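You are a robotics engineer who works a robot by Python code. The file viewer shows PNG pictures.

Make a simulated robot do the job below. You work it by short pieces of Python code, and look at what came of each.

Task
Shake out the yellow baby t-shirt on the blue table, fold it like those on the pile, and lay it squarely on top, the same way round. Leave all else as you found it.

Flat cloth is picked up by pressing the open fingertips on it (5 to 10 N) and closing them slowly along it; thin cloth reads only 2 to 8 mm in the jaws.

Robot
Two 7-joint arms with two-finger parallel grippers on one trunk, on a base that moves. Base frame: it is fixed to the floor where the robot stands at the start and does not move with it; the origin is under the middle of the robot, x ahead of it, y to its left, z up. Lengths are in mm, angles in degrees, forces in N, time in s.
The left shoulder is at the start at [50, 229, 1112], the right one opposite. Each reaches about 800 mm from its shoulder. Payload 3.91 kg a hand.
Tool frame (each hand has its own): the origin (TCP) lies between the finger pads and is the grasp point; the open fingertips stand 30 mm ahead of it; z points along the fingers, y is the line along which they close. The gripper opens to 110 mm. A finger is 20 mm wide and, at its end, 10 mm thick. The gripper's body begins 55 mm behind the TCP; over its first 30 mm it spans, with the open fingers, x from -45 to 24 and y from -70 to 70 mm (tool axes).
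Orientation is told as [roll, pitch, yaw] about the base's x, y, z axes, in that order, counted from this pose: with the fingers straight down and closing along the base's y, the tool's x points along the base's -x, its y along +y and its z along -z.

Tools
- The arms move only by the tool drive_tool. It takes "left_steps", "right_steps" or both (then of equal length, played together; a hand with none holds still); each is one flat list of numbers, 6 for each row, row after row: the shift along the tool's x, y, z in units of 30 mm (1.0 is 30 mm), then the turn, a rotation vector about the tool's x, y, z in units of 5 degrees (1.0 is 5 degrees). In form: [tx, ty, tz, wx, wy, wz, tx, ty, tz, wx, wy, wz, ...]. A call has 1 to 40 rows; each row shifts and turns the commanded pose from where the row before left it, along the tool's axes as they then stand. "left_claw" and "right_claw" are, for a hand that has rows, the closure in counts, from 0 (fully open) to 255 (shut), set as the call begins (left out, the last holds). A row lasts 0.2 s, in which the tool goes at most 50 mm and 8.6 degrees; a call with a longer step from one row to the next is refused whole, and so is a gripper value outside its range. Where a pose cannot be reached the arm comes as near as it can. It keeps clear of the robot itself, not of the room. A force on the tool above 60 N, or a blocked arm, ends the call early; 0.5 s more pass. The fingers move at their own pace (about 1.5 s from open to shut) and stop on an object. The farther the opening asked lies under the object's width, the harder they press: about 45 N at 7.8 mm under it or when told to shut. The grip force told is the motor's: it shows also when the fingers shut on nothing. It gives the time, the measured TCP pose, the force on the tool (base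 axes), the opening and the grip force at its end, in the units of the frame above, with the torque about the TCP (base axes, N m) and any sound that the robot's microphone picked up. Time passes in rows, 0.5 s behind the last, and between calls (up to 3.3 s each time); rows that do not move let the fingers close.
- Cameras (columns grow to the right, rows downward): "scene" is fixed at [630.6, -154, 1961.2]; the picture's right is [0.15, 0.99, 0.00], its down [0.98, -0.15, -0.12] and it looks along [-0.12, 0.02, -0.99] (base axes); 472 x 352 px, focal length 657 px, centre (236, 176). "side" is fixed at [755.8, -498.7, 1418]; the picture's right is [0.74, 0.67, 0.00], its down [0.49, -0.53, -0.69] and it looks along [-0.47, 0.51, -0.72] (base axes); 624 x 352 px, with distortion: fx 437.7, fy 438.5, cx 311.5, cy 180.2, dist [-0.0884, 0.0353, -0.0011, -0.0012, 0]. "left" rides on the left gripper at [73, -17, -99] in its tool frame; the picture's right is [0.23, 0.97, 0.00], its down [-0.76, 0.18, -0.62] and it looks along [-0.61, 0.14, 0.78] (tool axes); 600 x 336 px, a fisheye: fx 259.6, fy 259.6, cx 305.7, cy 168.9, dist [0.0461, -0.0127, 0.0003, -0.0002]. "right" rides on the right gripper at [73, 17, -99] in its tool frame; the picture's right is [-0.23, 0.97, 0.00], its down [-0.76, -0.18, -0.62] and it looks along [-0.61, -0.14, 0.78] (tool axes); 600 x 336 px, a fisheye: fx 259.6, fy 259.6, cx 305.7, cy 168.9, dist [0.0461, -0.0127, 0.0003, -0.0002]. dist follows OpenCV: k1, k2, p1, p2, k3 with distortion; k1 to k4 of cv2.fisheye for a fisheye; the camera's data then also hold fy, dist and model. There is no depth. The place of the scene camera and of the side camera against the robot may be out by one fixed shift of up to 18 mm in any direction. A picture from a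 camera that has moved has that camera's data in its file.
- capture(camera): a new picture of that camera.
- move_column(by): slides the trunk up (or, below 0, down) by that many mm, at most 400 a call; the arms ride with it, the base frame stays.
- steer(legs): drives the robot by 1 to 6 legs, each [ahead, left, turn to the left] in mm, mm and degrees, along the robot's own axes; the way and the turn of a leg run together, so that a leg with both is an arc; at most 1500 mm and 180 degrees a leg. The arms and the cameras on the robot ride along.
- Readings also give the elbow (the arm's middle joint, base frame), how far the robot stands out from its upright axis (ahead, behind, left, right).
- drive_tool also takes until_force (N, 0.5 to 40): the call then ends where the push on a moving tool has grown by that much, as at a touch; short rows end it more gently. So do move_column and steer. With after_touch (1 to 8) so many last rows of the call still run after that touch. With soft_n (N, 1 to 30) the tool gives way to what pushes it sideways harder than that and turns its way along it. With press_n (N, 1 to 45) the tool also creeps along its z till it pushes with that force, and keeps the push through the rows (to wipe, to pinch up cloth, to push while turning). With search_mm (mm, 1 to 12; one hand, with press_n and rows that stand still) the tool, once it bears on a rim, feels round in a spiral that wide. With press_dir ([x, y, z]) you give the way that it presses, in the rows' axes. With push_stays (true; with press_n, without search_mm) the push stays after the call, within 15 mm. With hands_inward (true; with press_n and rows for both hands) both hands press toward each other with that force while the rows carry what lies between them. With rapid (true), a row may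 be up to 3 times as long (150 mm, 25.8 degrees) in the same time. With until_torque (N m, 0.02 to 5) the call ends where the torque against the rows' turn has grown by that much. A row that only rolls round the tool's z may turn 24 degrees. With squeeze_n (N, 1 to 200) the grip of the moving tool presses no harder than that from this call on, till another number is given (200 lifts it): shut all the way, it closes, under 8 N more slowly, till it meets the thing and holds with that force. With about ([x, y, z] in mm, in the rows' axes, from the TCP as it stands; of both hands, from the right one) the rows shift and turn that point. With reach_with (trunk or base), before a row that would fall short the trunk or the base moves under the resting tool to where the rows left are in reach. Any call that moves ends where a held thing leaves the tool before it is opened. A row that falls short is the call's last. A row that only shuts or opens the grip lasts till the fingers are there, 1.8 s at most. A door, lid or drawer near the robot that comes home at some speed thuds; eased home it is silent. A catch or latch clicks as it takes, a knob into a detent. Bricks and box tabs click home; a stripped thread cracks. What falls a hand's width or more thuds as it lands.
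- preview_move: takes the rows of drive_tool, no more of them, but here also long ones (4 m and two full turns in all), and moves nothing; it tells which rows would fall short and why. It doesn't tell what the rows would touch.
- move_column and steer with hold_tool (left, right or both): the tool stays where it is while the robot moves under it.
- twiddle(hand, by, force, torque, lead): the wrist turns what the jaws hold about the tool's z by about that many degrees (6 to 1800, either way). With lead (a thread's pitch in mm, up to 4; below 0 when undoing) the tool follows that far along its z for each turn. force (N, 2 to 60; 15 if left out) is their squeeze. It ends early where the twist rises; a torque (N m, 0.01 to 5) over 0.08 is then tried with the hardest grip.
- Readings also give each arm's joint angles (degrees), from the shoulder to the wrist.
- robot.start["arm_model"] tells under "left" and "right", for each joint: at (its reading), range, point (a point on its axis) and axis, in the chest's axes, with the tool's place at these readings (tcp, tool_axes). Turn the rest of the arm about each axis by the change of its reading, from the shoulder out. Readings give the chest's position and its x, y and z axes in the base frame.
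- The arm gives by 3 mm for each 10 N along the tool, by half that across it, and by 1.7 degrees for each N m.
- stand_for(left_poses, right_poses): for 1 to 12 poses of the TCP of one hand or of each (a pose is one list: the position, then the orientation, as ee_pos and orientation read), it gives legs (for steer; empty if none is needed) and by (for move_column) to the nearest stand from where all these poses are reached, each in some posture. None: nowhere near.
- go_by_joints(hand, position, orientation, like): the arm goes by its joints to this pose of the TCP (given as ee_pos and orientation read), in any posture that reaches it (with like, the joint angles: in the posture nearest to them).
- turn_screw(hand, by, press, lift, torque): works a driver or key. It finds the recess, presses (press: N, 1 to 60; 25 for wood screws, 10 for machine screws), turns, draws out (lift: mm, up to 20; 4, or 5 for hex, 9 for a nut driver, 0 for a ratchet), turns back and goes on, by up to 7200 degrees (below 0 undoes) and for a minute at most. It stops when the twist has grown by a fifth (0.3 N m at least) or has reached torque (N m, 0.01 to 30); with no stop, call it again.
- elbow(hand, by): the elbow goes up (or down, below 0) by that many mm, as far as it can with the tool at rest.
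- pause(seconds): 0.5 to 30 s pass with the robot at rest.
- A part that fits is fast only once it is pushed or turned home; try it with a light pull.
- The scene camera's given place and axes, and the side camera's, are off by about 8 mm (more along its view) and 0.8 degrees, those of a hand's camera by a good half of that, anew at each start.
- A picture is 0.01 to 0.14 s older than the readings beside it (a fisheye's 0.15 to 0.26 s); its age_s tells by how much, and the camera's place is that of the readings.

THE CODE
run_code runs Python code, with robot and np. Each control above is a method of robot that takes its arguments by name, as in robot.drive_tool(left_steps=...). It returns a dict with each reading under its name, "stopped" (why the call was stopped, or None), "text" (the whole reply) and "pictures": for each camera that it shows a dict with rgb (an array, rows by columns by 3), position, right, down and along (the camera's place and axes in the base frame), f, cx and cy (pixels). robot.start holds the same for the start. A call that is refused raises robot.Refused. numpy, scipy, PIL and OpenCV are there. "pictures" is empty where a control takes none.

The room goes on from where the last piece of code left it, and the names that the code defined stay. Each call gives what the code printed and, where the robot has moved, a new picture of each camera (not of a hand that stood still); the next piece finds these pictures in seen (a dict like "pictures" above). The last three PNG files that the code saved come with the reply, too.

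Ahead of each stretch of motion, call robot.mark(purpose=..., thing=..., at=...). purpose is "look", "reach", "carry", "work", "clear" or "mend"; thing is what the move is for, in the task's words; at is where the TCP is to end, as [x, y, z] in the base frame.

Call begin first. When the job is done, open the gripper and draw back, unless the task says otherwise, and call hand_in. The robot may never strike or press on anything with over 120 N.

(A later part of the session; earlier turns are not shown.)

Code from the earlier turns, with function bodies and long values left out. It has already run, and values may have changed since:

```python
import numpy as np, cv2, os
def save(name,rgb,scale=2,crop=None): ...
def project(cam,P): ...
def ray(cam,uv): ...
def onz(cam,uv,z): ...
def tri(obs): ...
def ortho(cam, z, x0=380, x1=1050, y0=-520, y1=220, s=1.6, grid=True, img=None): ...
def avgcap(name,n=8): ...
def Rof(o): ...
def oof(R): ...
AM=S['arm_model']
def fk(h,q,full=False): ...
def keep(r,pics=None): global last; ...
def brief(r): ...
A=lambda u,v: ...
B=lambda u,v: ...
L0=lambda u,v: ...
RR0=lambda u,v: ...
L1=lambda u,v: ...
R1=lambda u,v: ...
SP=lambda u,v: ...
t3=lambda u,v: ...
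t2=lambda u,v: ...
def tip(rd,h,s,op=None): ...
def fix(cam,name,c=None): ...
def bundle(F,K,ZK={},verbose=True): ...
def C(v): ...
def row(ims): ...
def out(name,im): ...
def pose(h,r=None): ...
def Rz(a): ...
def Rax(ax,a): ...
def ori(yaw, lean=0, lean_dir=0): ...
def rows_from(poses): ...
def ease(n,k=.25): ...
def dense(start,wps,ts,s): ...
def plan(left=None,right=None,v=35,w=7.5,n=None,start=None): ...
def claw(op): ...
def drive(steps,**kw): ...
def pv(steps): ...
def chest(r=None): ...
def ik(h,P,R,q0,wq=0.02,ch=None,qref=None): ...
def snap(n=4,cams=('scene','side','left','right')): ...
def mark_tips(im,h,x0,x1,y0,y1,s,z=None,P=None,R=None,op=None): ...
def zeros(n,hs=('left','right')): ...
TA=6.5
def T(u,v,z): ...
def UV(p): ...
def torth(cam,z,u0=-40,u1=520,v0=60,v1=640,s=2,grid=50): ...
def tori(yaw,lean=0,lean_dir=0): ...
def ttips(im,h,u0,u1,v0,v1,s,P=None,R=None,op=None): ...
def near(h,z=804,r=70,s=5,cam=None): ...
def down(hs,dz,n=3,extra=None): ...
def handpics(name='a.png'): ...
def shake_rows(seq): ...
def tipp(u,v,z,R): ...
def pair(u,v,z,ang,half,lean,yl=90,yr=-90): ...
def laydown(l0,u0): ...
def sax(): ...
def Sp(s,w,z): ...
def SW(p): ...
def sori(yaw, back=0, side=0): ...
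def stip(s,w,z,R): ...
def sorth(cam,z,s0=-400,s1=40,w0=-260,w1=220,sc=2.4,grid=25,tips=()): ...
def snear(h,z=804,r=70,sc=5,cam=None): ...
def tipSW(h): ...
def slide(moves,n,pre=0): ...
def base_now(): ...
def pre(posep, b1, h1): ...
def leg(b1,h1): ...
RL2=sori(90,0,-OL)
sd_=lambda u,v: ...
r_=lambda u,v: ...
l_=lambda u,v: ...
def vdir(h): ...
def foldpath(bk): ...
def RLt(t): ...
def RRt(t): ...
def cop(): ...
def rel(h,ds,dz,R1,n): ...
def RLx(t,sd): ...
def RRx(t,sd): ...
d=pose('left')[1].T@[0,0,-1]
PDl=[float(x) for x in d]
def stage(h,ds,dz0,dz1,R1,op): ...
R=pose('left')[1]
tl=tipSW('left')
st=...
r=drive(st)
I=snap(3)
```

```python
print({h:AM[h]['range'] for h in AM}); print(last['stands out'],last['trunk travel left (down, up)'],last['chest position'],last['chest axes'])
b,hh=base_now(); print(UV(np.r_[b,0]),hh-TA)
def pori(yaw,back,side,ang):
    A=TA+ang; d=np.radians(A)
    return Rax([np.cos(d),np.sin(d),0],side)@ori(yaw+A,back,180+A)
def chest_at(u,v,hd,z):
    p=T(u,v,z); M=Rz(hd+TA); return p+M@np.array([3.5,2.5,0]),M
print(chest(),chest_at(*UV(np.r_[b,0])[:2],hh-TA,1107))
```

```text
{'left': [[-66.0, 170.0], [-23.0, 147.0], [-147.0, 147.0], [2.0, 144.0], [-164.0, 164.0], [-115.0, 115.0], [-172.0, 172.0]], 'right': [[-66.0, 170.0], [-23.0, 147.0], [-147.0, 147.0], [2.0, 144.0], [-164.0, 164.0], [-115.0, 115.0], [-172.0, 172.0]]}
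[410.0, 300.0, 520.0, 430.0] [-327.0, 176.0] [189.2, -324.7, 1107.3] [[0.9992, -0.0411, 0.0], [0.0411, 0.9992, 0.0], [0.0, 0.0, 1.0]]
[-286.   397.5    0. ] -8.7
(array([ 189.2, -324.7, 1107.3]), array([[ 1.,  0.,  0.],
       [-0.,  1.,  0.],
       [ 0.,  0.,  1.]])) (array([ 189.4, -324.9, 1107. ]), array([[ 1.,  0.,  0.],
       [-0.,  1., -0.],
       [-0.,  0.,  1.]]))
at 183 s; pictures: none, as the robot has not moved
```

```python
UL,UR=346.5,428.5
def pp(v,z,bk,sl=24,sr=20,dv=0,dz=0,ang=90):
    # v,z of the left tips; the right tips lie dv further left and dz higher
    return tipp(UL,v,z,pori(90,bk,-sl,ang)),tipp(UR,v-dv,z+dz,pori(-90,bk,sr,ang))
KP=[pp(275,985,0,dz=21),pp(240,930,-15,dv=10,dz=18),pp(165,855,-30,dv=22),pp(165,862,-10,dv=22),pp(105,862,0,dv=22),pp(90,920,0,dv=22)]
def trystand(u,v,hd,z,KP,verb=False):
    ch=chest_at(u,v,hd,z); res=[]
    for k,h in enumerate(('left','right')):
        q=np.array([90,45,-100,100,-90,55,40.]) if h=='left' else np.array([85,15,-90,60,-80,70,-100.])
        worst=0;mg=999;q4=[]
        for P in KP:
            q,e,el=ik(h,P[k][0],P[k][1],q,ch=ch); rg=np.array(AM[h]['range'])
            worst=max(worst,e); mg=min(mg,np.min(np.minimum(q-rg[:,0],rg[:,1]-q))); q4.append(q[3])
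            if verb: print(h,np.round(q),round(e,1),np.round(UV(el)))
        res.append((round(worst,1),round(mg),round(min(q4)),round(max(q4))))
    return res
for u in(-200,):
  for v in(160,220,280,340):
    for hd in(5,15,25,35):
        print(u,v,hd,trystand(u,v,hd,1107,KP))
```

```text
-200 160 5 [(np.float64(0.0), 6, 57, 91), (np.float64(71.5), 2, 8, 8)]
-200 160 15 [(np.float64(25.1), 1, 57, 79), (np.float64(44.3), 1, 8, 17)]
-200 160 25 [(np.float64(66.3), 1, 58, 67), (np.float64(16.5), 1, 8, 48)]
-200 160 35 [(np.float64(108.6), 1, 49, 73), (np.float64(0.0), 1, 33, 63)]
-200 220 5 [(np.float64(0.0), 18, 71, 96), (np.float64(93.3), 1, 8, 13)]
-200 220 15 [(np.float64(0.0), 4, 57, 85), (np.float64(66.0), 1, 8, 9)]
-200 220 25 [(np.float64(31.3), 1, 61, 72), (np.float64(38.4), 1, 8, 42)]
-200 220 35 [(np.float64(72.8), 1, 52, 69), (np.float64(10.7), 1, 8, 59)]
-200 280 5 [(np.float64(0.0), 29, 81, 99), (np.float64(118.5), 1, 8, 19)]
-200 280 15 [(np.float64(0.0), 15, 69, 88), (np.float64(89.9), 2, 8, 8)]
-200 280 25 [(np.float64(0.0), 1, 54, 75), (np.float64(62.6), 1, 8, 30)]
-200 280 35 [(np.float64(40.3), 1, 53, 63), (np.float64(35.0), 1, 8, 53)]
-200 340 5 [(np.float64(0.0), 39, 89, 100), (np.float64(146.6), 1, 8, 23)]
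-200 340 15 [(np.float64(0.0), 25, 77, 88), (np.float64(115.7), 1, 8, 9)]
-200 340 25 [(np.float64(0.0), 11, 64, 75), (np.float64(88.8), 1, 8, 8)]
-200 340 35 [(np.float64(11.8), 1, 51, 61), (np.float64(61.3), 1, 8, 42)]
at 183 s; pictures: none, as the robot has not moved
```

```python
def mkKP(sl,sr):
    f=lambda *a,**k: pp(*a,sl=sl,sr=sr,**k)
    return [f(275,975,0,dz=21),f(240,930,-12,dv=10,dz=18),f(165,855,-25,dv=22),f(165,862,-10,dv=22),f(110,862,0,dv=22)]
fmt=lambda r:' | '.join('e%.0f m%d q4 %d-%d'%x for x in r)
for sl,sr in((30,12),(36,5)):
  KP=mkKP(sl,sr)
  for z in(1107,1180):
    for v,hd in((160,10),(220,10),(220,20),(280,20),(280,30),(340,30),(340,40)):
        print(sl,sr,z,v,hd,fmt(trystand(-195,v,hd,z,KP)))
```

```text
30 12 1107 160 10 e0 m2 q4 59-89 | e34 m5 q4 8-34
30 12 1107 220 10 e0 m14 q4 73-95 | e55 m3 q4 8-20
30 12 1107 220 20 e1 m1 q4 61-84 | e28 m6 q4 8-50
30 12 1107 280 20 e0 m11 q4 72-88 | e52 m5 q4 8-40
30 12 1107 280 30 e8 m1 q4 63-75 | e24 m6 q4 8-60
30 12 1107 340 30 e0 m8 q4 67-76 | e51 m5 q4 8-50
30 12 1107 340 40 e19 m1 q4 56-64 | e23 m4 q4 6-66
30 12 1180 160 10 e0 m1 q4 60-85 | e40 m6 q4 8-40
30 12 1180 220 10 e0 m13 q4 74-91 | e61 m3 q4 8-30
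30 12 1180 220 20 e0 m1 q4 62-80 | e34 m6 q4 8-55
30 12 1180 280 20 e0 m11 q4 73-83 | e58 m6 q4 8-46
30 12 1180 280 30 e7 m1 q4 64-71 | e31 m6 q4 8-64
30 12 1180 340 30 e0 m8 q4 65-73 | e57 m6 q4 8-54
30 12 1180 340 40 e18 m1 q4 48-64 | e30 m6 q4 8-69
36 5 1107 160 10 e0 m3 q4 65-94 | e19 m5 q4 7-50
36 5 1107 220 10 e0 m15 q4 79-99 | e41 m2 q4 8-42
36 5 1107 220 20 e0 m2 q4 67-89 | e14 m6 q4 8-62
36 5 1107 280 20 e0 m13 q4 78-92 | e38 m6 q4 8-53
36 5 1107 280 30 e0 m1 q4 66-81 | e11 m6 q4 8-69
36 5 1107 340 30 e0 m11 q4 74-82 | e38 m6 q4 8-60
36 5 1107 340 40 e9 m1 q4 62-69 | e11 m6 q4 8-74
36 5 1180 160 10 e0 m3 q4 66-89 | e26 m6 q4 8-55
36 5 1180 220 10 e0 m14 q4 79-95 | e47 m2 q4 8-48
36 5 1180 220 20 e0 m2 q4 68-84 | e21 m6 q4 8-65
36 5 1180 280 20 e0 m13 q4 78-88 | e45 m6 q4 8-58
36 5 1180 280 30 e0 m1 q4 67-76 | e18 m6 q4 8-73
36 5 1180 340 30 e0 m10 q4 70-79 | e44 m6 q4 8-64
36 5 1180 340 40 e9 m1 q4 55-67 | e18 m6 q4 8-77
at 183 s; pictures: none, as the robot has not moved
```

```python
def mkKP(sl,sr,bk=-15):
    f=lambda *a,**k: pp(*a,sl=sl,sr=sr,**k)
    return [f(275,975,0,dz=21),f(240,930,bk/2,dv=10,dz=18),f(165,855,bk,dv=22),f(140,860,0,dv=22),f(112,860,5,dv=22)]
KP=mkKP(30,12); trystand(-190,170,18,1107,KP,True)
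for sl,sr in((26,16),(32,10)):
  KP=mkKP(sl,sr)
  for z in(1050,1107):
    for v,hd in((80,0),(80,10),(130,5),(130,15),(180,15),(180,22),(240,28)):
        print(sl,sr,z,v,hd,fmt(trystand(-185,v,hd,z,KP)))
```

```text
left [ 100.  -22.  -90.   64. -109.   75.   70.] 21.1 [  93.  -24. 1154.]
left [  94.  -16.  -93.   68. -110.   70.   69.] 0.0 [  99.  -55. 1128.]
left [  85.    1.  -97.   81. -116.   56.   67.] 0.0 [  88. -148. 1079.]
left [  90.   -4. -100.   79. -117.   69.   73.] 0.0 [  95. -120. 1103.]
left [  91.   -3. -102.   80. -117.   72.   74.] 0.0 [  94. -127. 1109.]
right [ 102.   35.  -92.   54.  -77.  109. -140.] 0.0 [ 228.  440. 1160.]
right [  98.   25.  -95.   49.  -81.  107. -138.] 0.0 [ 239.  388. 1144.]
right [  87.   -6. -101.    8.  -87.  103. -150.] 1.1 [ 206.  227. 1085.]
right [  87.   -5.  -95.    3.  -80.   99. -153.] 7.7 [ 207.  228. 1089.]
right [  87.   -6.  -92.    3.  -78.   96. -152.] 5.2 [ 205.  224. 1090.]
26 16 1050 80 0 e10 m1 q4 49-89 | e31 m1 q4 8-10
26 16 1050 80 10 e50 m1 q4 57-77 | e3 m1 q4 3-31
26 16 1050 130 5 e0 m1 q4 52-90 | e30 m1 q4 8-10
26 16 1050 130 15 e38 m1 q4 58-79 | e4 m1 q4 3-39
26 16 1050 180 15 e8 m1 q4 56-85 | e17 m1 q4 8-34
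26 16 1050 180 22 e36 m1 q4 60-77 | e0 m1 q4 19-50
26 16 1050 240 28 e25 m1 q4 62-75 | e8 m1 q4 3-54
26 16 1107 80 0 e7 m1 q4 52-88 | e32 m1 q4 8-10
26 16 1107 80 10 e48 m1 q4 58-76 | e5 m1 q4 3-37
26 16 1107 130 5 e0 m2 q4 56-89 | e31 m1 q4 8-8
26 16 1107 130 15 e36 m1 q4 61-78 | e4 m1 q4 3-47
26 16 1107 180 15 e6 m1 q4 59-84 | e18 m3 q4 8-42
26 16 1107 180 22 e34 m1 q4 62-76 | e0 m3 q4 16-56
26 16 1107 240 28 e23 m1 q4 65-73 | e7 m1 q4 3-60
32 10 1050 80 0 e5 m1 q4 53-93 | e17 m1 q4 8-10
32 10 1050 80 10 e44 m1 q4 60-82 | e0 m1 q4 33-45
32 10 1050 130 5 e0 m3 q4 59-95 | e16 m1 q4 8-23
32 10 1050 130 15 e32 m1 q4 63-84 | e0 m1 q4 34-51
32 10 1050 180 15 e1 m1 q4 60-90 | e4 m1 q4 3-47
32 10 1050 180 22 e28 m1 q4 66-83 | e0 m1 q4 38-59
32 10 1050 240 28 e16 m1 q4 65-81 | e0 m2 q4 33-62
32 10 1107 80 0 e2 m1 q4 55-92 | e18 m5 q4 8-19
32 10 1107 80 10 e43 m1 q4 62-81 | e0 m7 q4 32-50
32 10 1107 130 5 e0 m4 q4 63-94 | e17 m6 q4 8-36
32 10 1107 130 15 e31 m1 q4 66-83 | e0 m7 q4 33-57
32 10 1107 180 15 e0 m1 q4 63-89 | e5 m1 q4 3-54
32 10 1107 180 22 e28 m1 q4 68-81 | e0 m8 q4 38-65
32 10 1107 240 28 e16 m1 q4 68-79 | e0 m8 q4 32-68
at 183 s; pictures: none, as the robot has not moved
```

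```python
def pk(u,v,z,ang,bkl=0,bkr=0,sl=20,sr=22,ds=0,dz=21,wl=-37,wr=44):
    # packet's centre line at (u,v); left tips at height z; right tips ds further along the packet's s and dz higher
    a=np.radians(ang); es=np.array([np.cos(a),-np.sin(a)]); ew=np.array([np.sin(a),np.cos(a)]); c=np.array([u,v],float)
    l=c+wl*ew; r_=c+wr*ew+ds*es
    return tipp(l[0],l[1],z,pori(90,bkl,-sl,ang)),tipp(r_[0],r_[1],z+dz,pori(-90,bkr,sr,ang))
print(UV(Sp(-165,-16,0)),UV(Sp(-165,-53,0)),UV(pk(*UV(Sp(-165,-16,0))[:2],900,-9)[0][0]))
c0=UV(Sp(-166,-16,0))
A=[(stip(-246,-54,884,RLx(10,20)),stip(-259,29,902,RRx(10,23))),(stip(-207,-53,912,RLx(5,20)),stip(-213,28,933,RRx(5,22))),(stip(-178,-53,928,RLx(0,20)),stip(-178,28,949,RRx(0,22))),
   pk(c0[0],c0[1]-8,962,-5),pk(210,385,978,15,sl=22),pk(222,340,980,40,sl=24,sr=20)]
stA=plan(left=[a[0] for a in A],right=[a[1] for a in A],v=17,w=5); print(len(stA['left_steps'])//6); pv(stA)
B1=T(-192,182,0)[:2]; H1=17+TA
Bp=[pk(222,340,980,40,sl=24,sr=20),pk(320,292,982,68,bkl=-8,sl=24,sr=20),pk(383.5,276,975,90,bkl=-15,sl=22,sr=20),pk(383.5,240,930,90,bkl=-20,bkr=-3,sl=24,sr=17,ds=10,dz=18),
    pk(383.5,165,855,90,bkl=-25,bkr=-5,sl=28,sr=12,ds=22,dz=0),pk(383.5,140,860,90,bkl=-5,bkr=4,sl=30,sr=12,ds=22,dz=0),pk(383.5,112,860,90,bkl=0,bkr=12,sl=30,sr=12,ds=22,dz=0)]
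print(fmt(trystand(-192,182,17,1107,Bp,True)))
def longrows(seq):
    o={}
    for k,h in enumerate(('left','right')):
        o[h+'_steps']=[float(x) for x in rows_from([pose(h)]+[s[k] for s in seq]).ravel()]
    return o
pv(longrows(A+[tuple(pre(x,B1,H1) for x in b_) for b_ in Bp]))
```

```text
[204.  409.4   0. ] [209.8 372.8   0. ] [211.4 362.7 928.2]
25
25 rows: every row is in reach
left [107. -13. -90.  88. -88.  67.  37.] 0.0 [  90.  -53. 1194.]
left [105. -12. -92.  75. -87.  67.  49.] 0.0 [  93.  -58. 1183.]
left [102. -18. -94.  58. -87.  66.  58.] 0.0 [  95.  -27. 1167.]
left [ 97.  -7. -97.  71. -93.  56.  60.] 0.0 [  99.  -86. 1141.]
left [  88.    8. -102.   83. -102.   42.   58.] 0.0 [  81. -167. 1094.]
left [  96.    0. -107.   83. -111.   58.   75.] 0.0 [  92. -129. 1132.]
left [  97.    1. -109.   84. -111.   61.   76.] 0.0 [  90. -135. 1140.]
right [ 99.  76. -82. 108. -62. 101. -75.] 0.0 [  99.  640. 1125.]
right [  99.   47.  -85.   72.  -69.  111. -110.] 0.0 [ 202.  520. 1143.]
right [ 102.   23. -100.   34.  -70.  114. -150.] 0.0 [ 230.  397. 1165.]
right [  98.   18. -101.   36.  -72.  107. -145.] 0.0 [ 233.  372. 1146.]
right [  89.    2. -103.   21.  -75.   97. -145.] 0.0 [ 219.  283. 1096.]
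right [  89.    5.  -99.   27.  -72.   92. -142.] 0.0 [ 225.  301. 1098.]
right [  88.    7.  -96.   28.  -69.   87. -141.] 0.0 [ 226.  307. 1094.]
e0 m5 q4 58-88 | e0 m1 q4 21-108
13 rows: every row is in reach
at 183 s; pictures: scene, side
```

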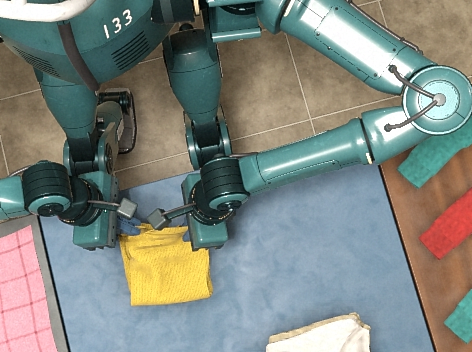

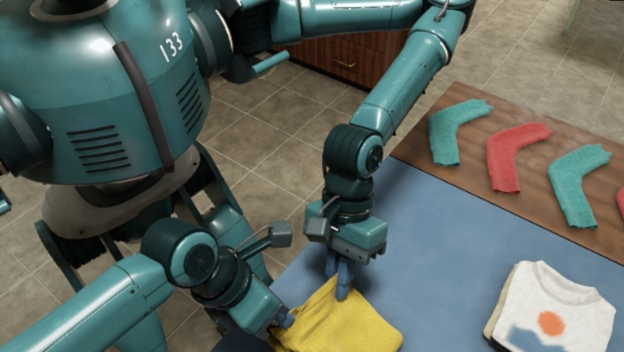

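```python
robot.mark(purpose='carry',thing='folded yellow baby t-shirt',at=[float(x) for x in A[-1][0][0]])
st=plan(left=[a[0] for a in A[:3]],right=[a[1] for a in A[:3]],v=18,w=5)
r=drive(st); brief(r); print(tipSW('left'),tipSW('right'))
I=snap(3)
out('a.png',cv2.resize(I['side']['rgb'][120:352,220:500],None,fx=4,fy=4,interpolation=cv2.INTER_CUBIC))
out('b.png',cv2.resize(I['scene']['rgb'][200:352,70:270],None,fx=5,fy=5,interpolation=cv2.INTER_CUBIC))
handpics('c.png')
```

```text
stopped None; t 185.5
left_ee_pos [663.3, -235.5, 956.1]; left_orientation [-0.3, 19.9, 87.4]; left_force [-0.2, -0.6, 0.1]; left_opening 6.3; left_gripper_force 29.1; left_joint angles [103.0, 40.6, -102.2, 99.7, -69.7, 68.0, -35.1]
right_ee_pos [658.9, -337.4, 976.3]; right_orientation [0.1, 22.1, -92.6]; right_force [-0.1, 0.9, -0.3]; right_opening 3.3; right_gripper_force 44.8; right_joint angles [92.7, 23.7, -85.4, 91.9, -79.3, 74.9, -22.0]
robot x, y, heading [185.8, -327.2, -2.2]; chest position [189.2, -324.7, 1107.4]; 
[-177.7  -53.4  927.9] [-177.7   27.1  948.5]
at 186 s; pictures: scene, right, left, side, a.png, b.png, c.png
```

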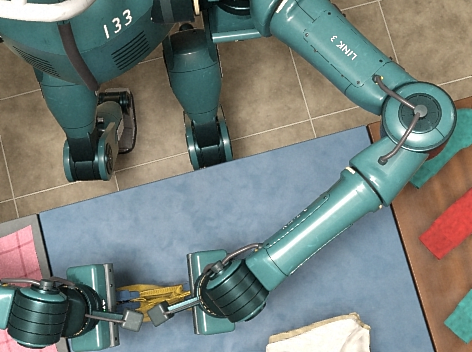

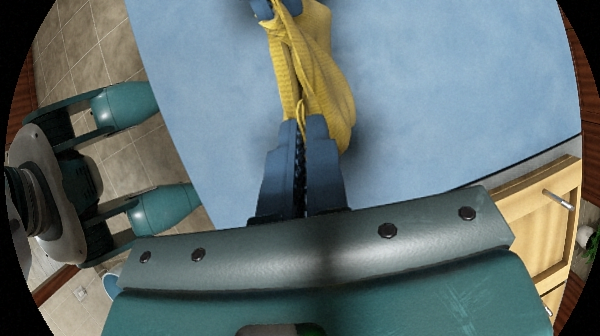

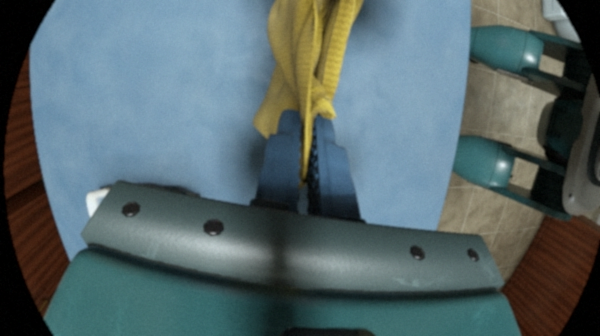

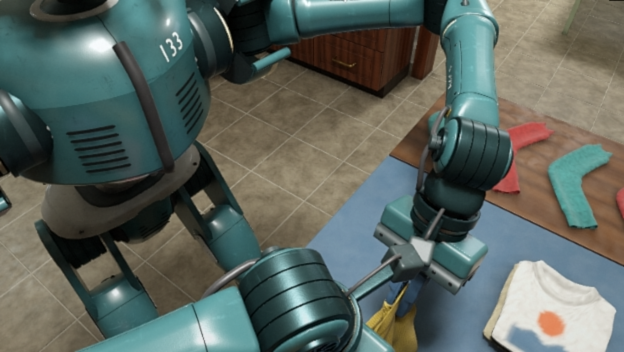

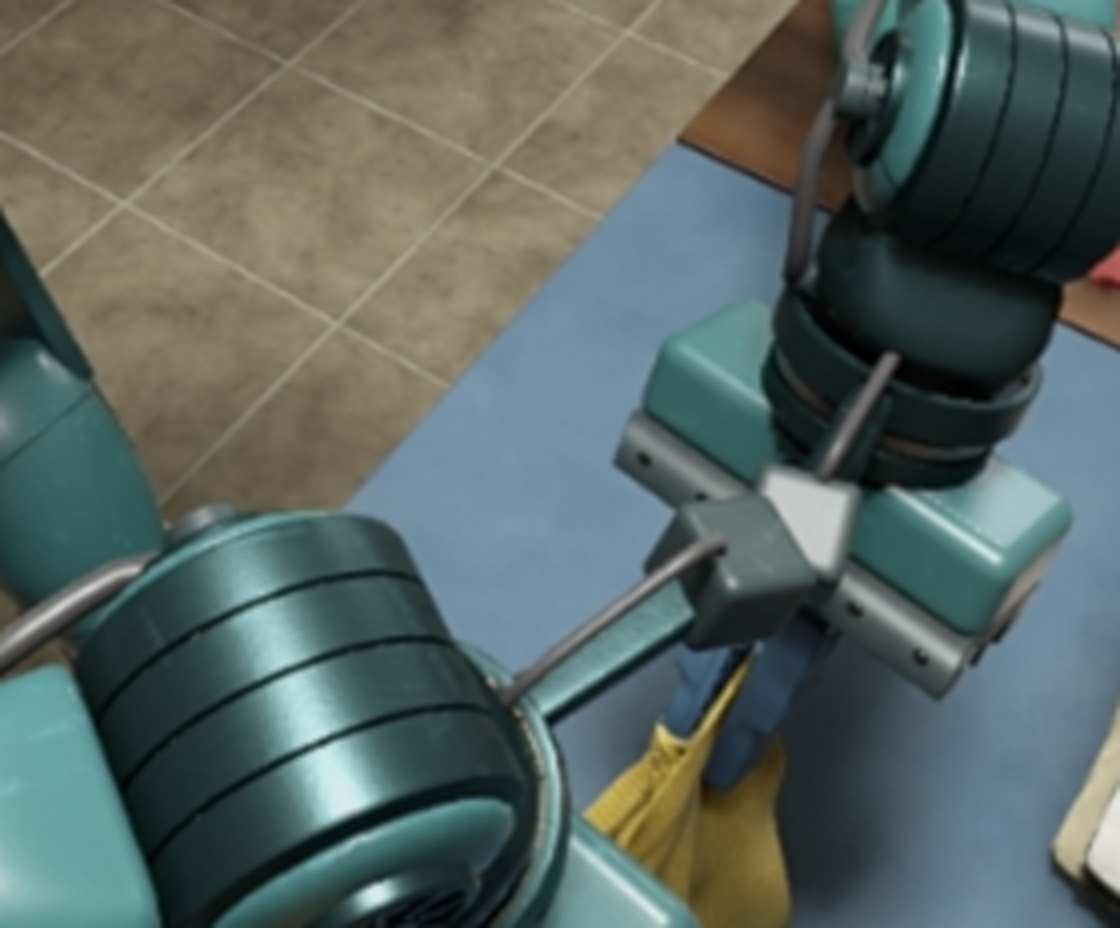

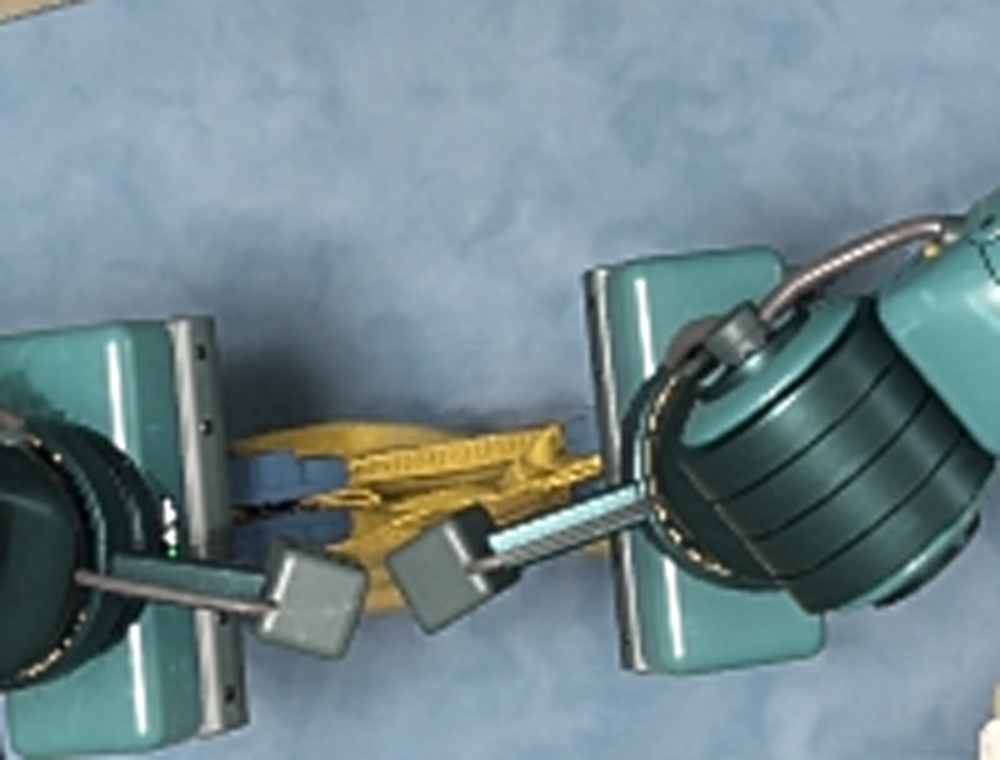

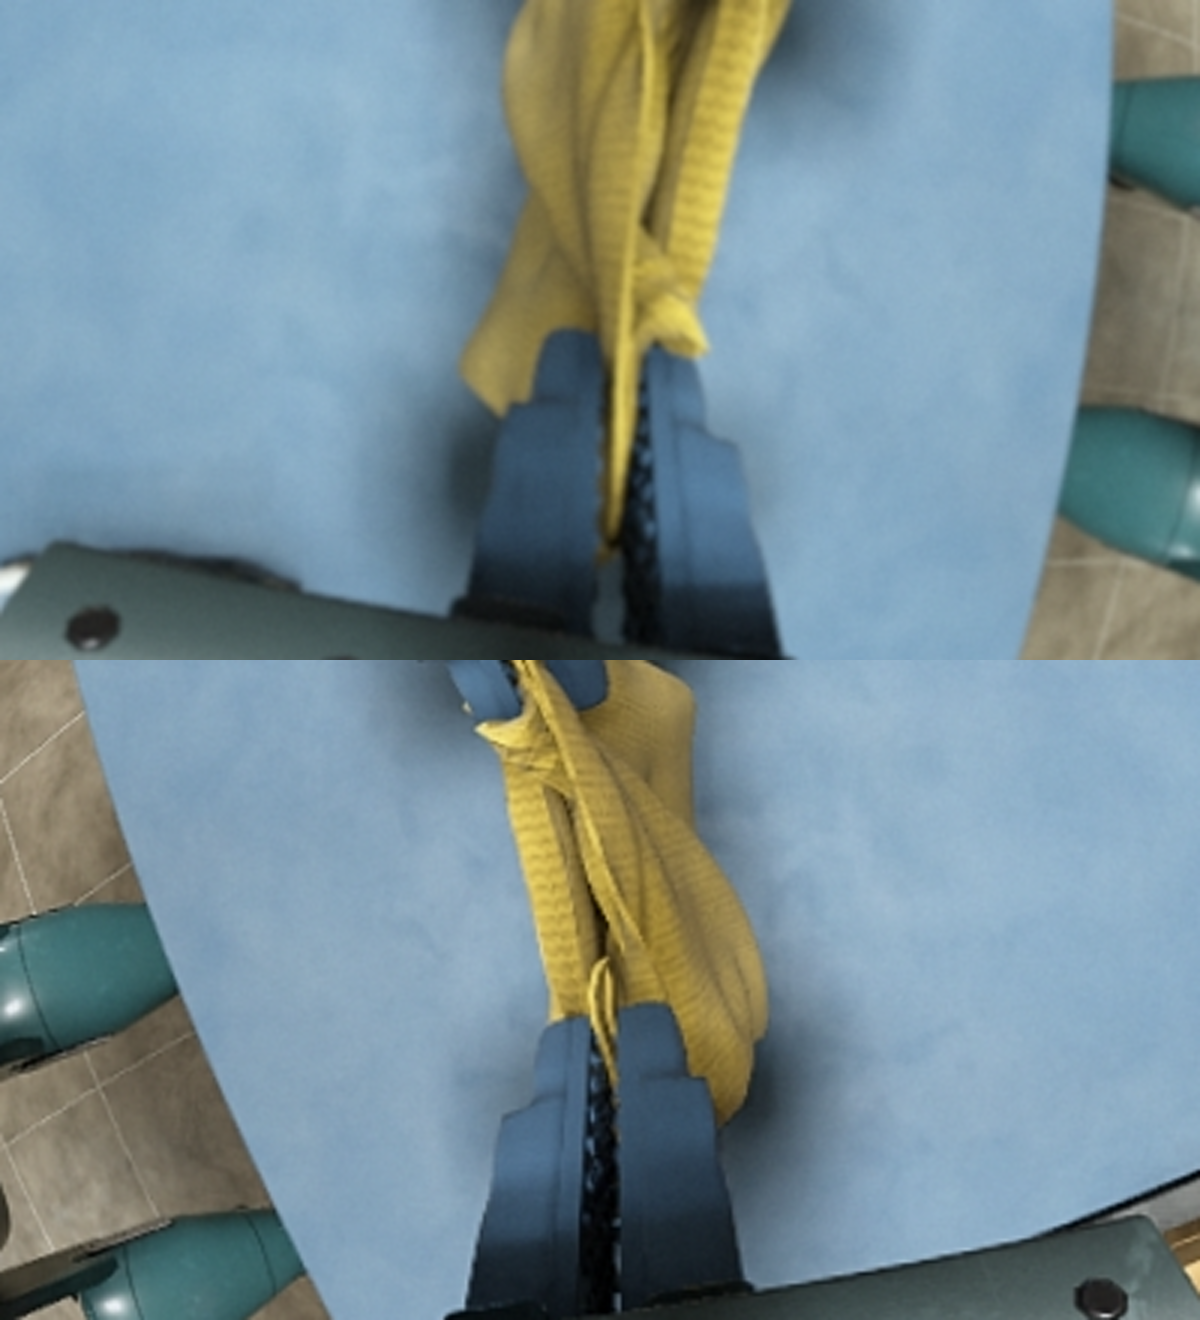

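```python
A2=[pk(c0[0],c0[1]-8,958,-5,sl=22,sr=22),pk(210,385,976,15,sl=24,sr=22),pk(222,340,980,40,sl=26,sr=21)]
st=plan(left=[a[0] for a in A2],right=[a[1] for a in A2],v=16,w=5); print(len(st['left_steps'])//6)
t=robot.preview_move(**st)['text']; print(t)
def tipUV(h): p,R=pose(h); return UV(p+30*R[:,2])
if 'every row' in t:
    r=drive(st); brief(r); print(tipUV('left'),tipUV('right'))
    I=snap(3)
    out('a.png',cv2.resize(I['side']['rgb'][120:352,280:560],None,fx=4,fy=4,interpolation=cv2.INTER_CUBIC))
    out('b.png',cv2.resize(I['scene']['rgb'][200:352,110:310],None,fx=5,fy=5,interpolation=cv2.INTER_CUBIC))
    handpics('c.png')
    B1=T(-190,180,0)[:2]; H1=17.5+TA; print(leg(B1,H1))
```

```text
14
every row is in reach
stopped None; t 189.4
left_ee_pos [647.0, -178.4, 1007.5]; left_orientation [0.1, 25.7, 136.5]; left_force [0.2, -0.5, 0.2]; left_opening 6.3; left_gripper_force 29.4; left_joint angles [117.2, 54.8, -108.1, 118.3, -83.6, 62.6, 22.0]
right_ee_pos [723.8, -250.3, 1027.7]; right_orientation [-0.3, 20.9, -43.5]; right_force [0.0, 0.6, -0.2]; right_opening 3.3; right_gripper_force 44.8; right_joint angles [99.5, -21.5, -81.8, 12.4, -71.9, 104.5, -100.3]
robot x, y, heading [185.8, -327.3, -2.2]; chest position [189.2, -324.7, 1106.8]; 
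[197.4 311.7 980.5] [250.2 373.8 999.7]
[112.43555888062765, 209.46644791525827, 26.2]
at 190 s; pictures: scene, right, left, side, a.png, b.png, c.png
```

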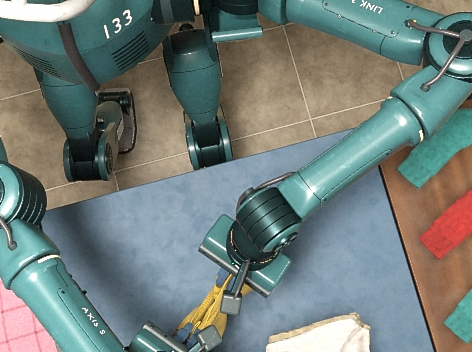

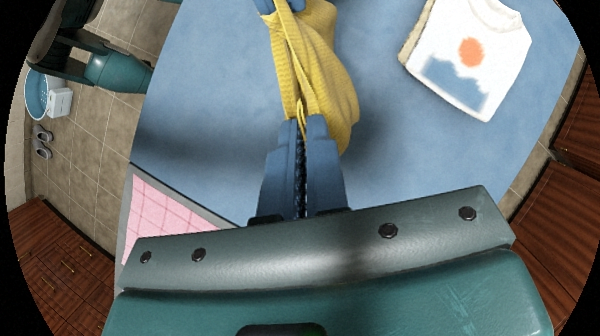

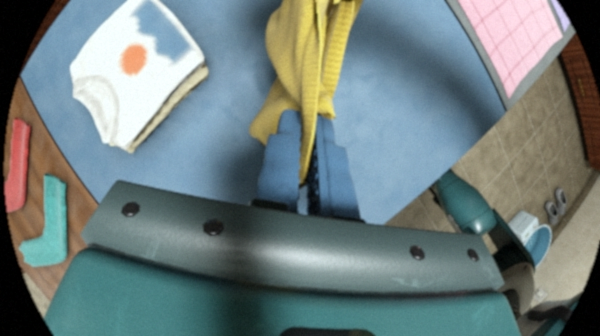

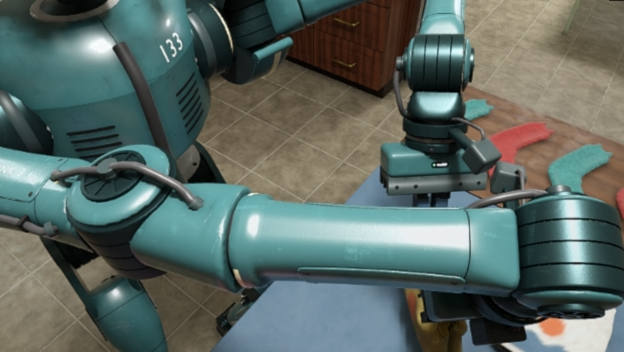

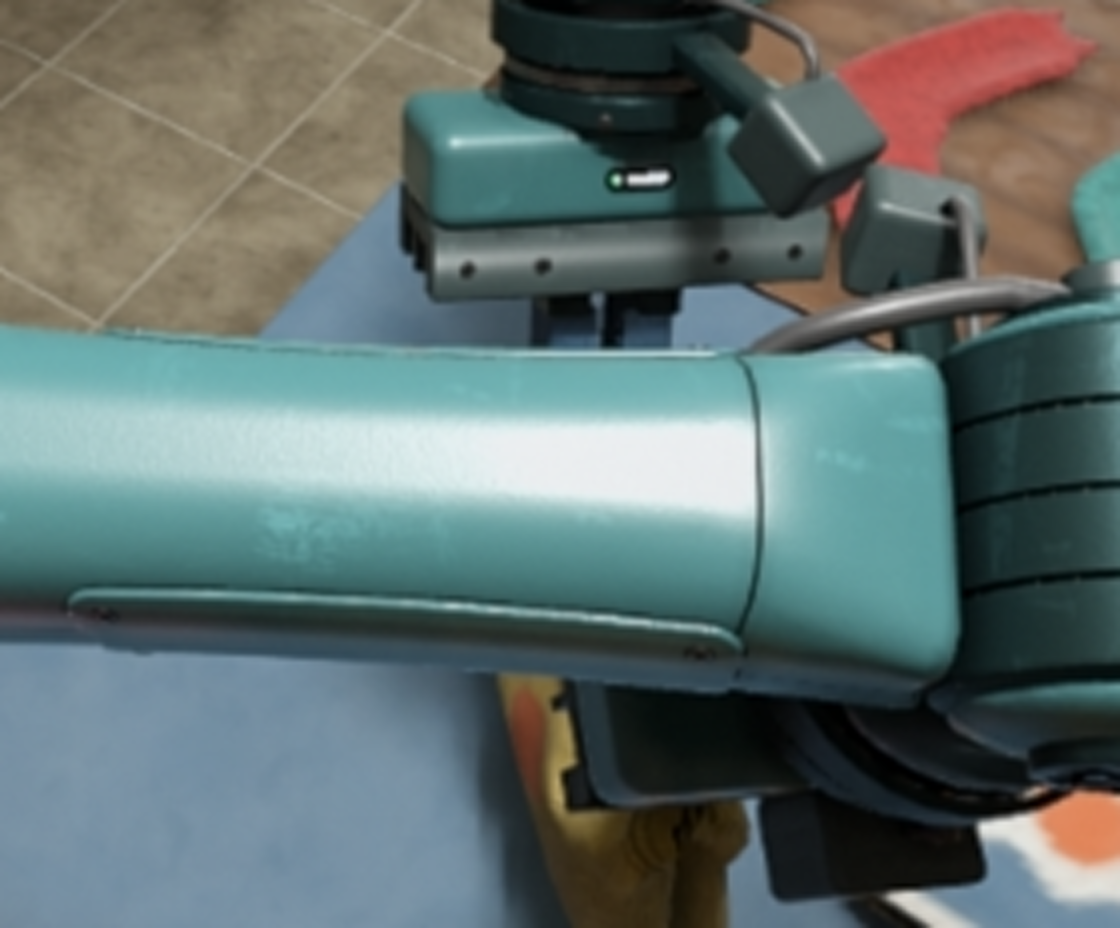

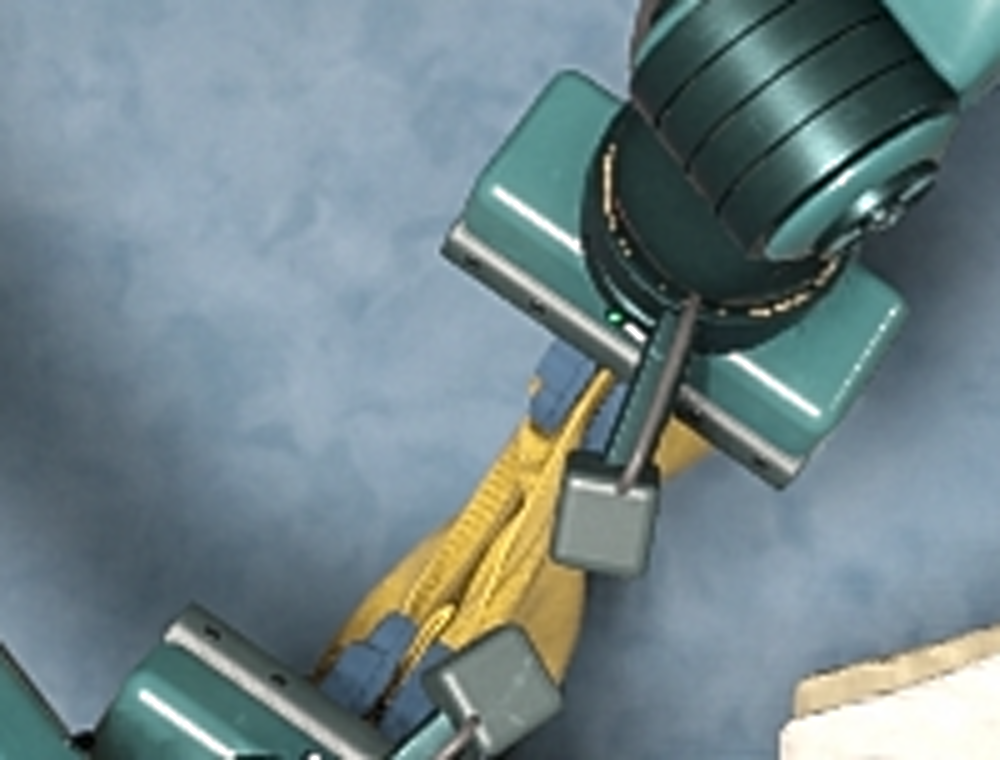

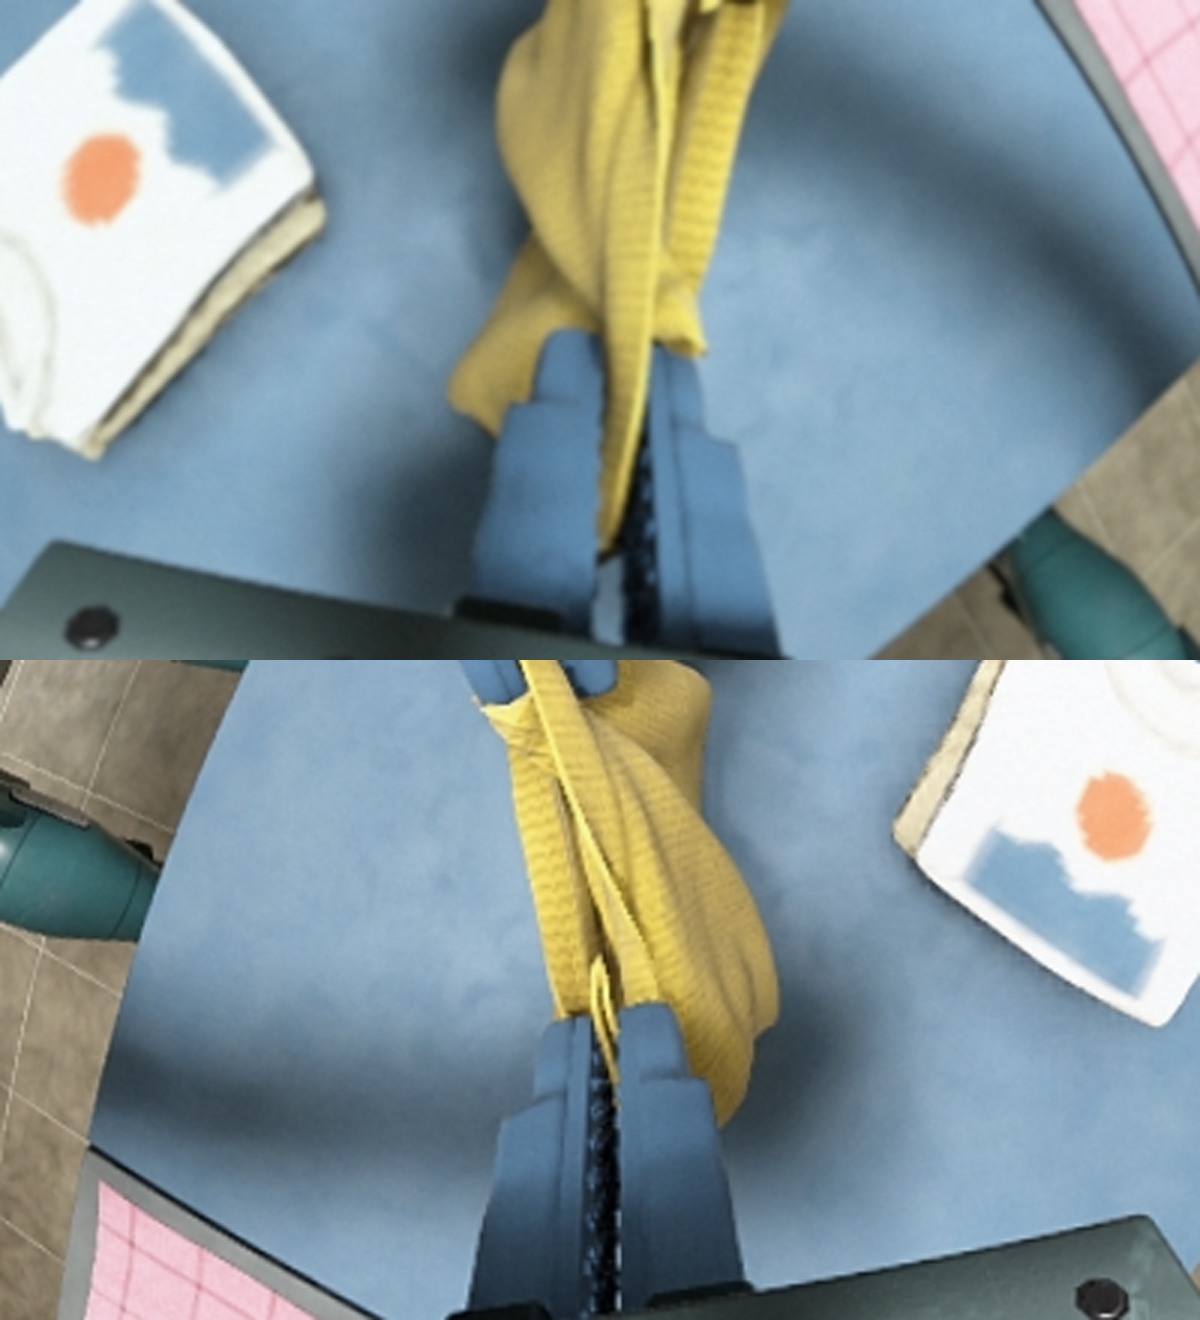

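```python
robot.mark(purpose='carry',thing='folded yellow baby t-shirt',at=[float(x) for x in pose('left')[0]])
r=keep(robot.steer(legs=[leg(B1,H1)],hold_tool='both')); brief(r); print(r['text'][:600]); print(tipUV('left'),tipUV('right'))
b,hh=base_now(); print(UV(np.r_[b,0]),hh-TA)
I=snap(3)
out('a.png',cv2.resize(I['side']['rgb'][120:352,340:620],None,fx=4,fy=4,interpolation=cv2.INTER_CUBIC))
handpics('c.png')
```

```text
stopped stopped in leg 1: the robot was blocked (the scanner: something stands in the base's way); the commanded pose is now the measured one; t 197.3
left_ee_pos [649.9, -179.6, 1007.3]; left_orientation [0.1, 25.9, 136.4]; left_force [0.2, -0.6, 0.2]; left_opening 6.3; left_gripper_force 28.9; left_joint angles [113.9, 5.8, -99.1, 103.6, -84.6, 57.9, 40.0]
right_ee_pos [725.6, -252.3, 1027.8]; right_orientation [-0.4, 21.0, -43.7]; right_force [-0.5, 0.7, -0.5]; right_opening 3.3; right_gripper_force 45.2; right_joint angles [92.6, 53.9, -75.5, 98.7, -65.2, 100.0, -69.8]
robot x, y, heading [257.9, -160.5, 16.3]; chest position [253.4, -163.0, 1106.6]; 
t: 197.3
left_ee_pos: [649.9, -179.6, 1007.3]
left_orientation: [0.1, 25.9, 136.4]
left_force: [0.2, -0.6, 0.2]
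left_wrist_torque: [0.06, 0.03, -0.09]
left_opening: 6.3
left_gripper_force: 28.9
left_joint angles: [113.9, 5.8, -99.1, 103.6, -84.6, 57.9, 40.0]
left_elbow: [507.2, 161.9, 1229.1]
right_ee_pos: [725.6, -252.3, 1027.8]
right_orientation: [-0.4, 21.0, -43.7]
right_force: [-0.5, 0.7, -0.5]
right_wrist_torque: [-0.04, 0.01, -0.06]
right_opening: 3.3
right_gripper_force: 45.2
right_joint angles: [92.6, 53.9, -75.5, 98.7, -65.2, 100.0, -69.8]
right_elbow: [623.0, -543.3, 1120.1]
trunk tr
[200.2 313.3 980.3] [251.7 375.9 999.8]
[-195.5  239.9    0. ] 9.8
at 197 s; pictures: scene, side, a.png, c.png
```

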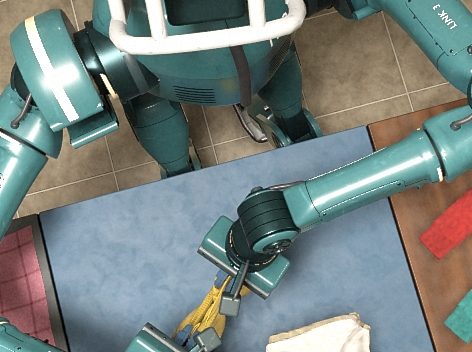

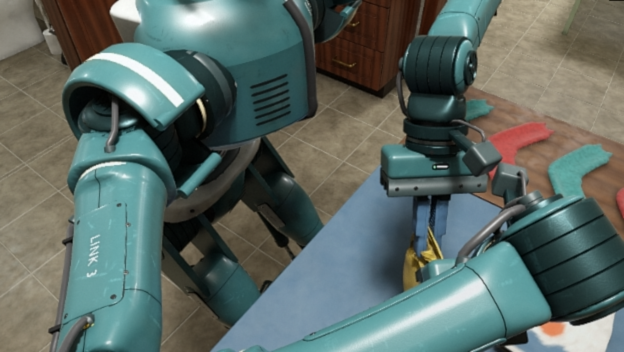

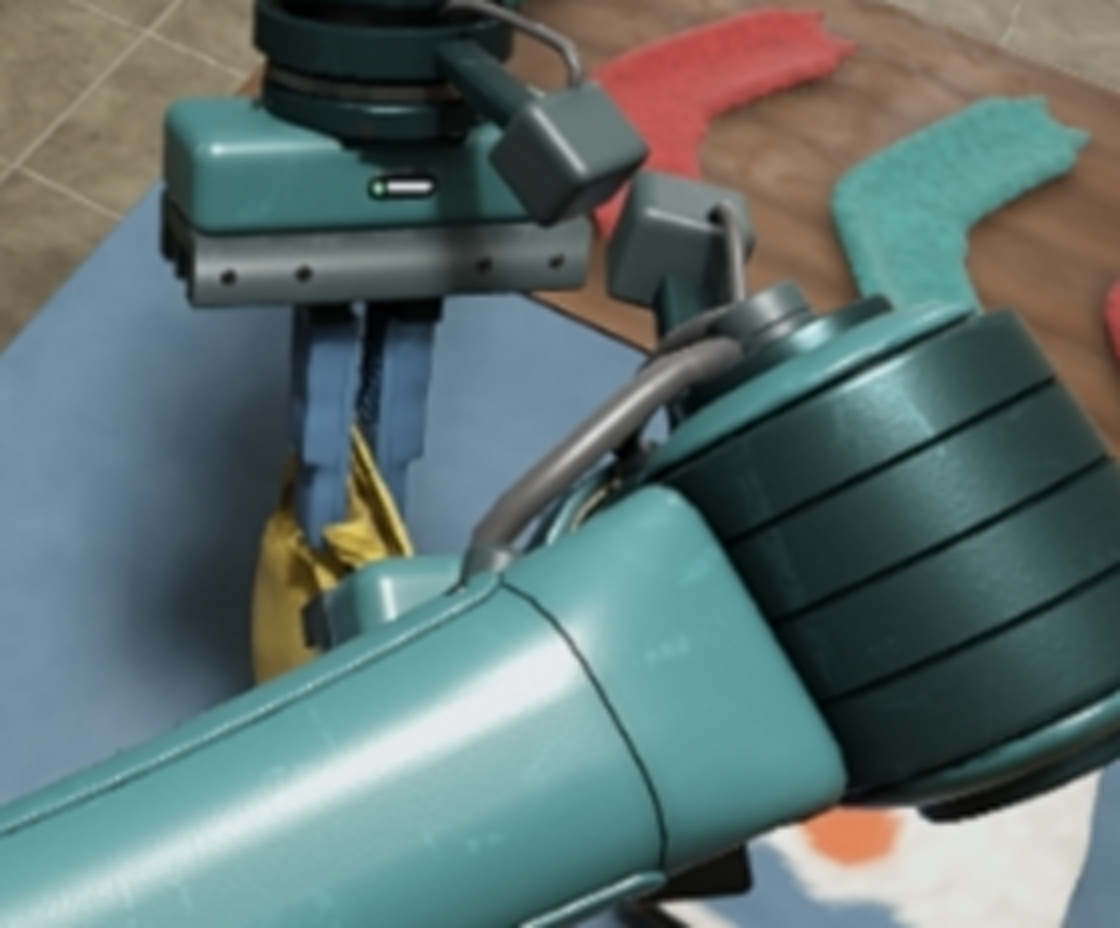

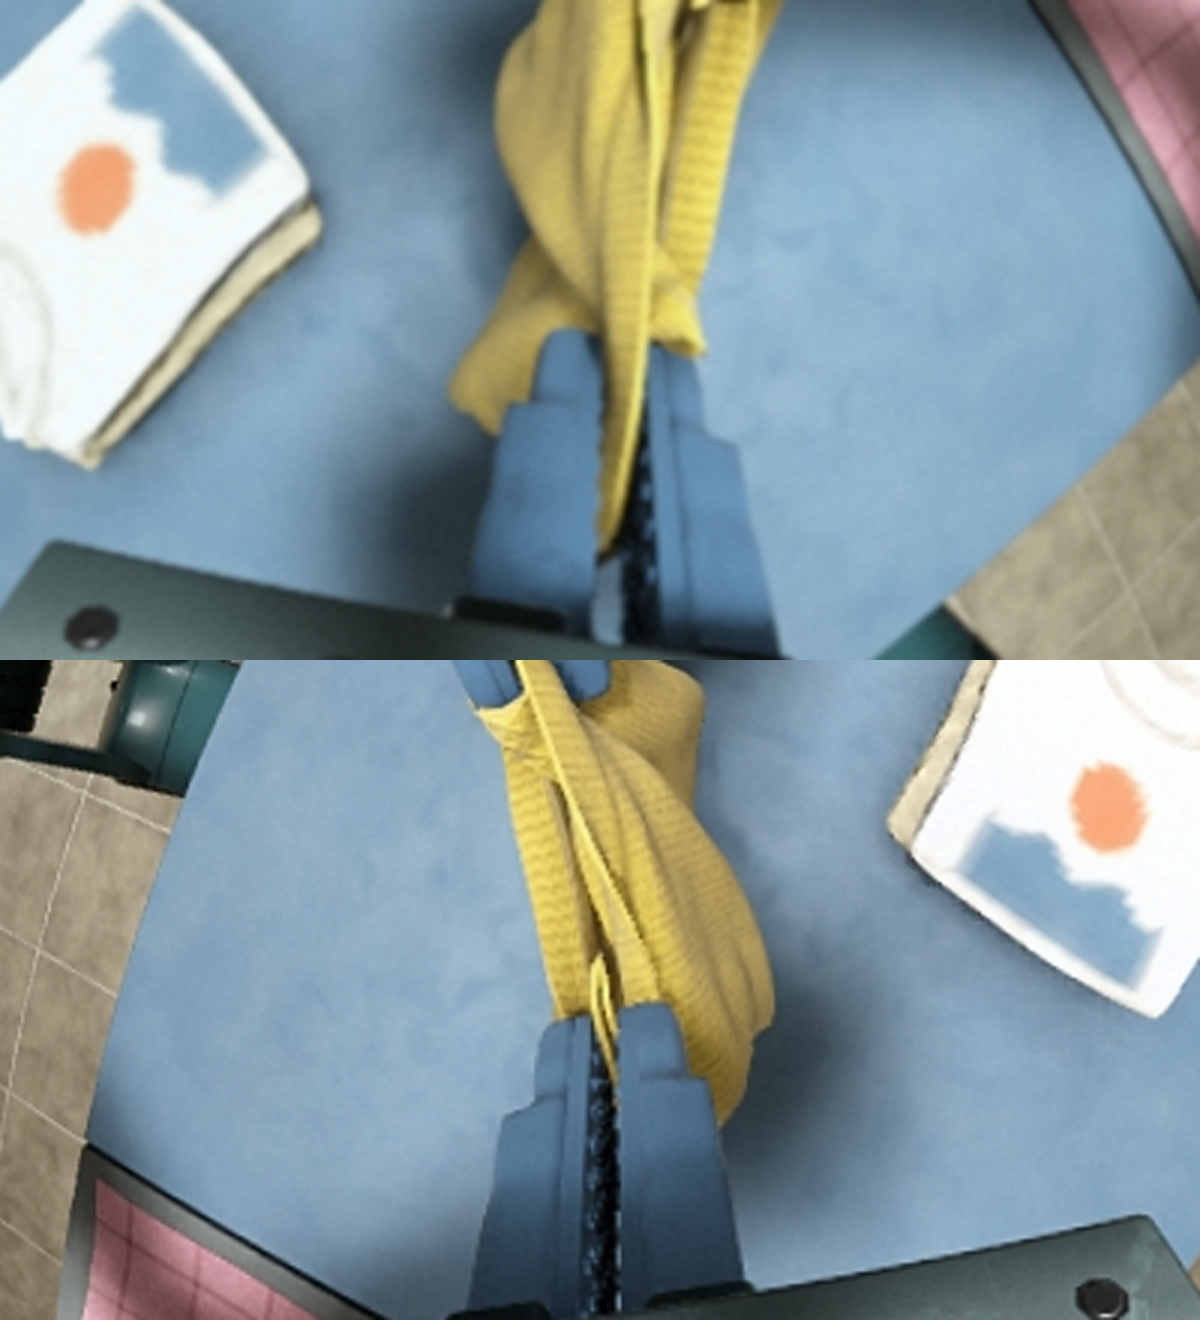

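```python
print(last['text'][600:])
out('a.png',cv2.resize(I['scene']['rgb'][0:230,60:440],None,fx=3.5,fy=3.5,interpolation=cv2.INTER_CUBIC))
out('b.png',np.vstack([cv2.resize(I[h]['rgb'],None,fx=2,fy=2,interpolation=cv2.INTER_CUBIC) for h in('left','right')]))
Bp[0]=pk(226,342,980,40,sl=26,sr=21)
for u,v,hd in((-200,240,22),(-200,240,26),(-200,240,30),(-200,220,24),(-200,220,27),(-200,200,22),(-190,240,26),(-190,220,24)):
    print(u,v,hd,fmt(trystand(u,v,hd,1107,Bp)))
```

```text
avel left (down, up): [-327.0, 176.0]
robot x, y, heading: [257.9, -160.5, 16.3]
stands out: [520.0, 300.0, 300.0, 540.0]
chest position: [253.4, -163.0, 1106.6]
chest axes: [[0.9597, 0.2811, 0.0], [-0.2811, 0.9597, 0.0], [0.0, 0.0, 1.0]]
stops so far: 1
stopped in leg 1: the robot was blocked (the scanner: something stands in the base's way); the commanded pose is now the measured one
-200 240 22 e0 m7 q4 59-93 | e6 m1 q4 8-110
-200 240 26 e0 m1 q4 52-89 | e0 m1 q4 24-113
-200 240 30 e17 m1 q4 56-86 | e0 m1 q4 39-115
-200 220 24 e1 m1 q4 53-88 | e0 m1 q4 26-111
-200 220 27 e14 m1 q4 56-85 | e0 m1 q4 37-113
-200 200 22 e3 m1 q4 53-86 | e0 m1 q4 28-109
-190 240 26 e0 m3 q4 57-92 | e0 m1 q4 33-115
-190 220 24 e0 m2 q4 56-90 | e0 m1 q4 35-113
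at 197 s; pictures: a.png, b.png
```

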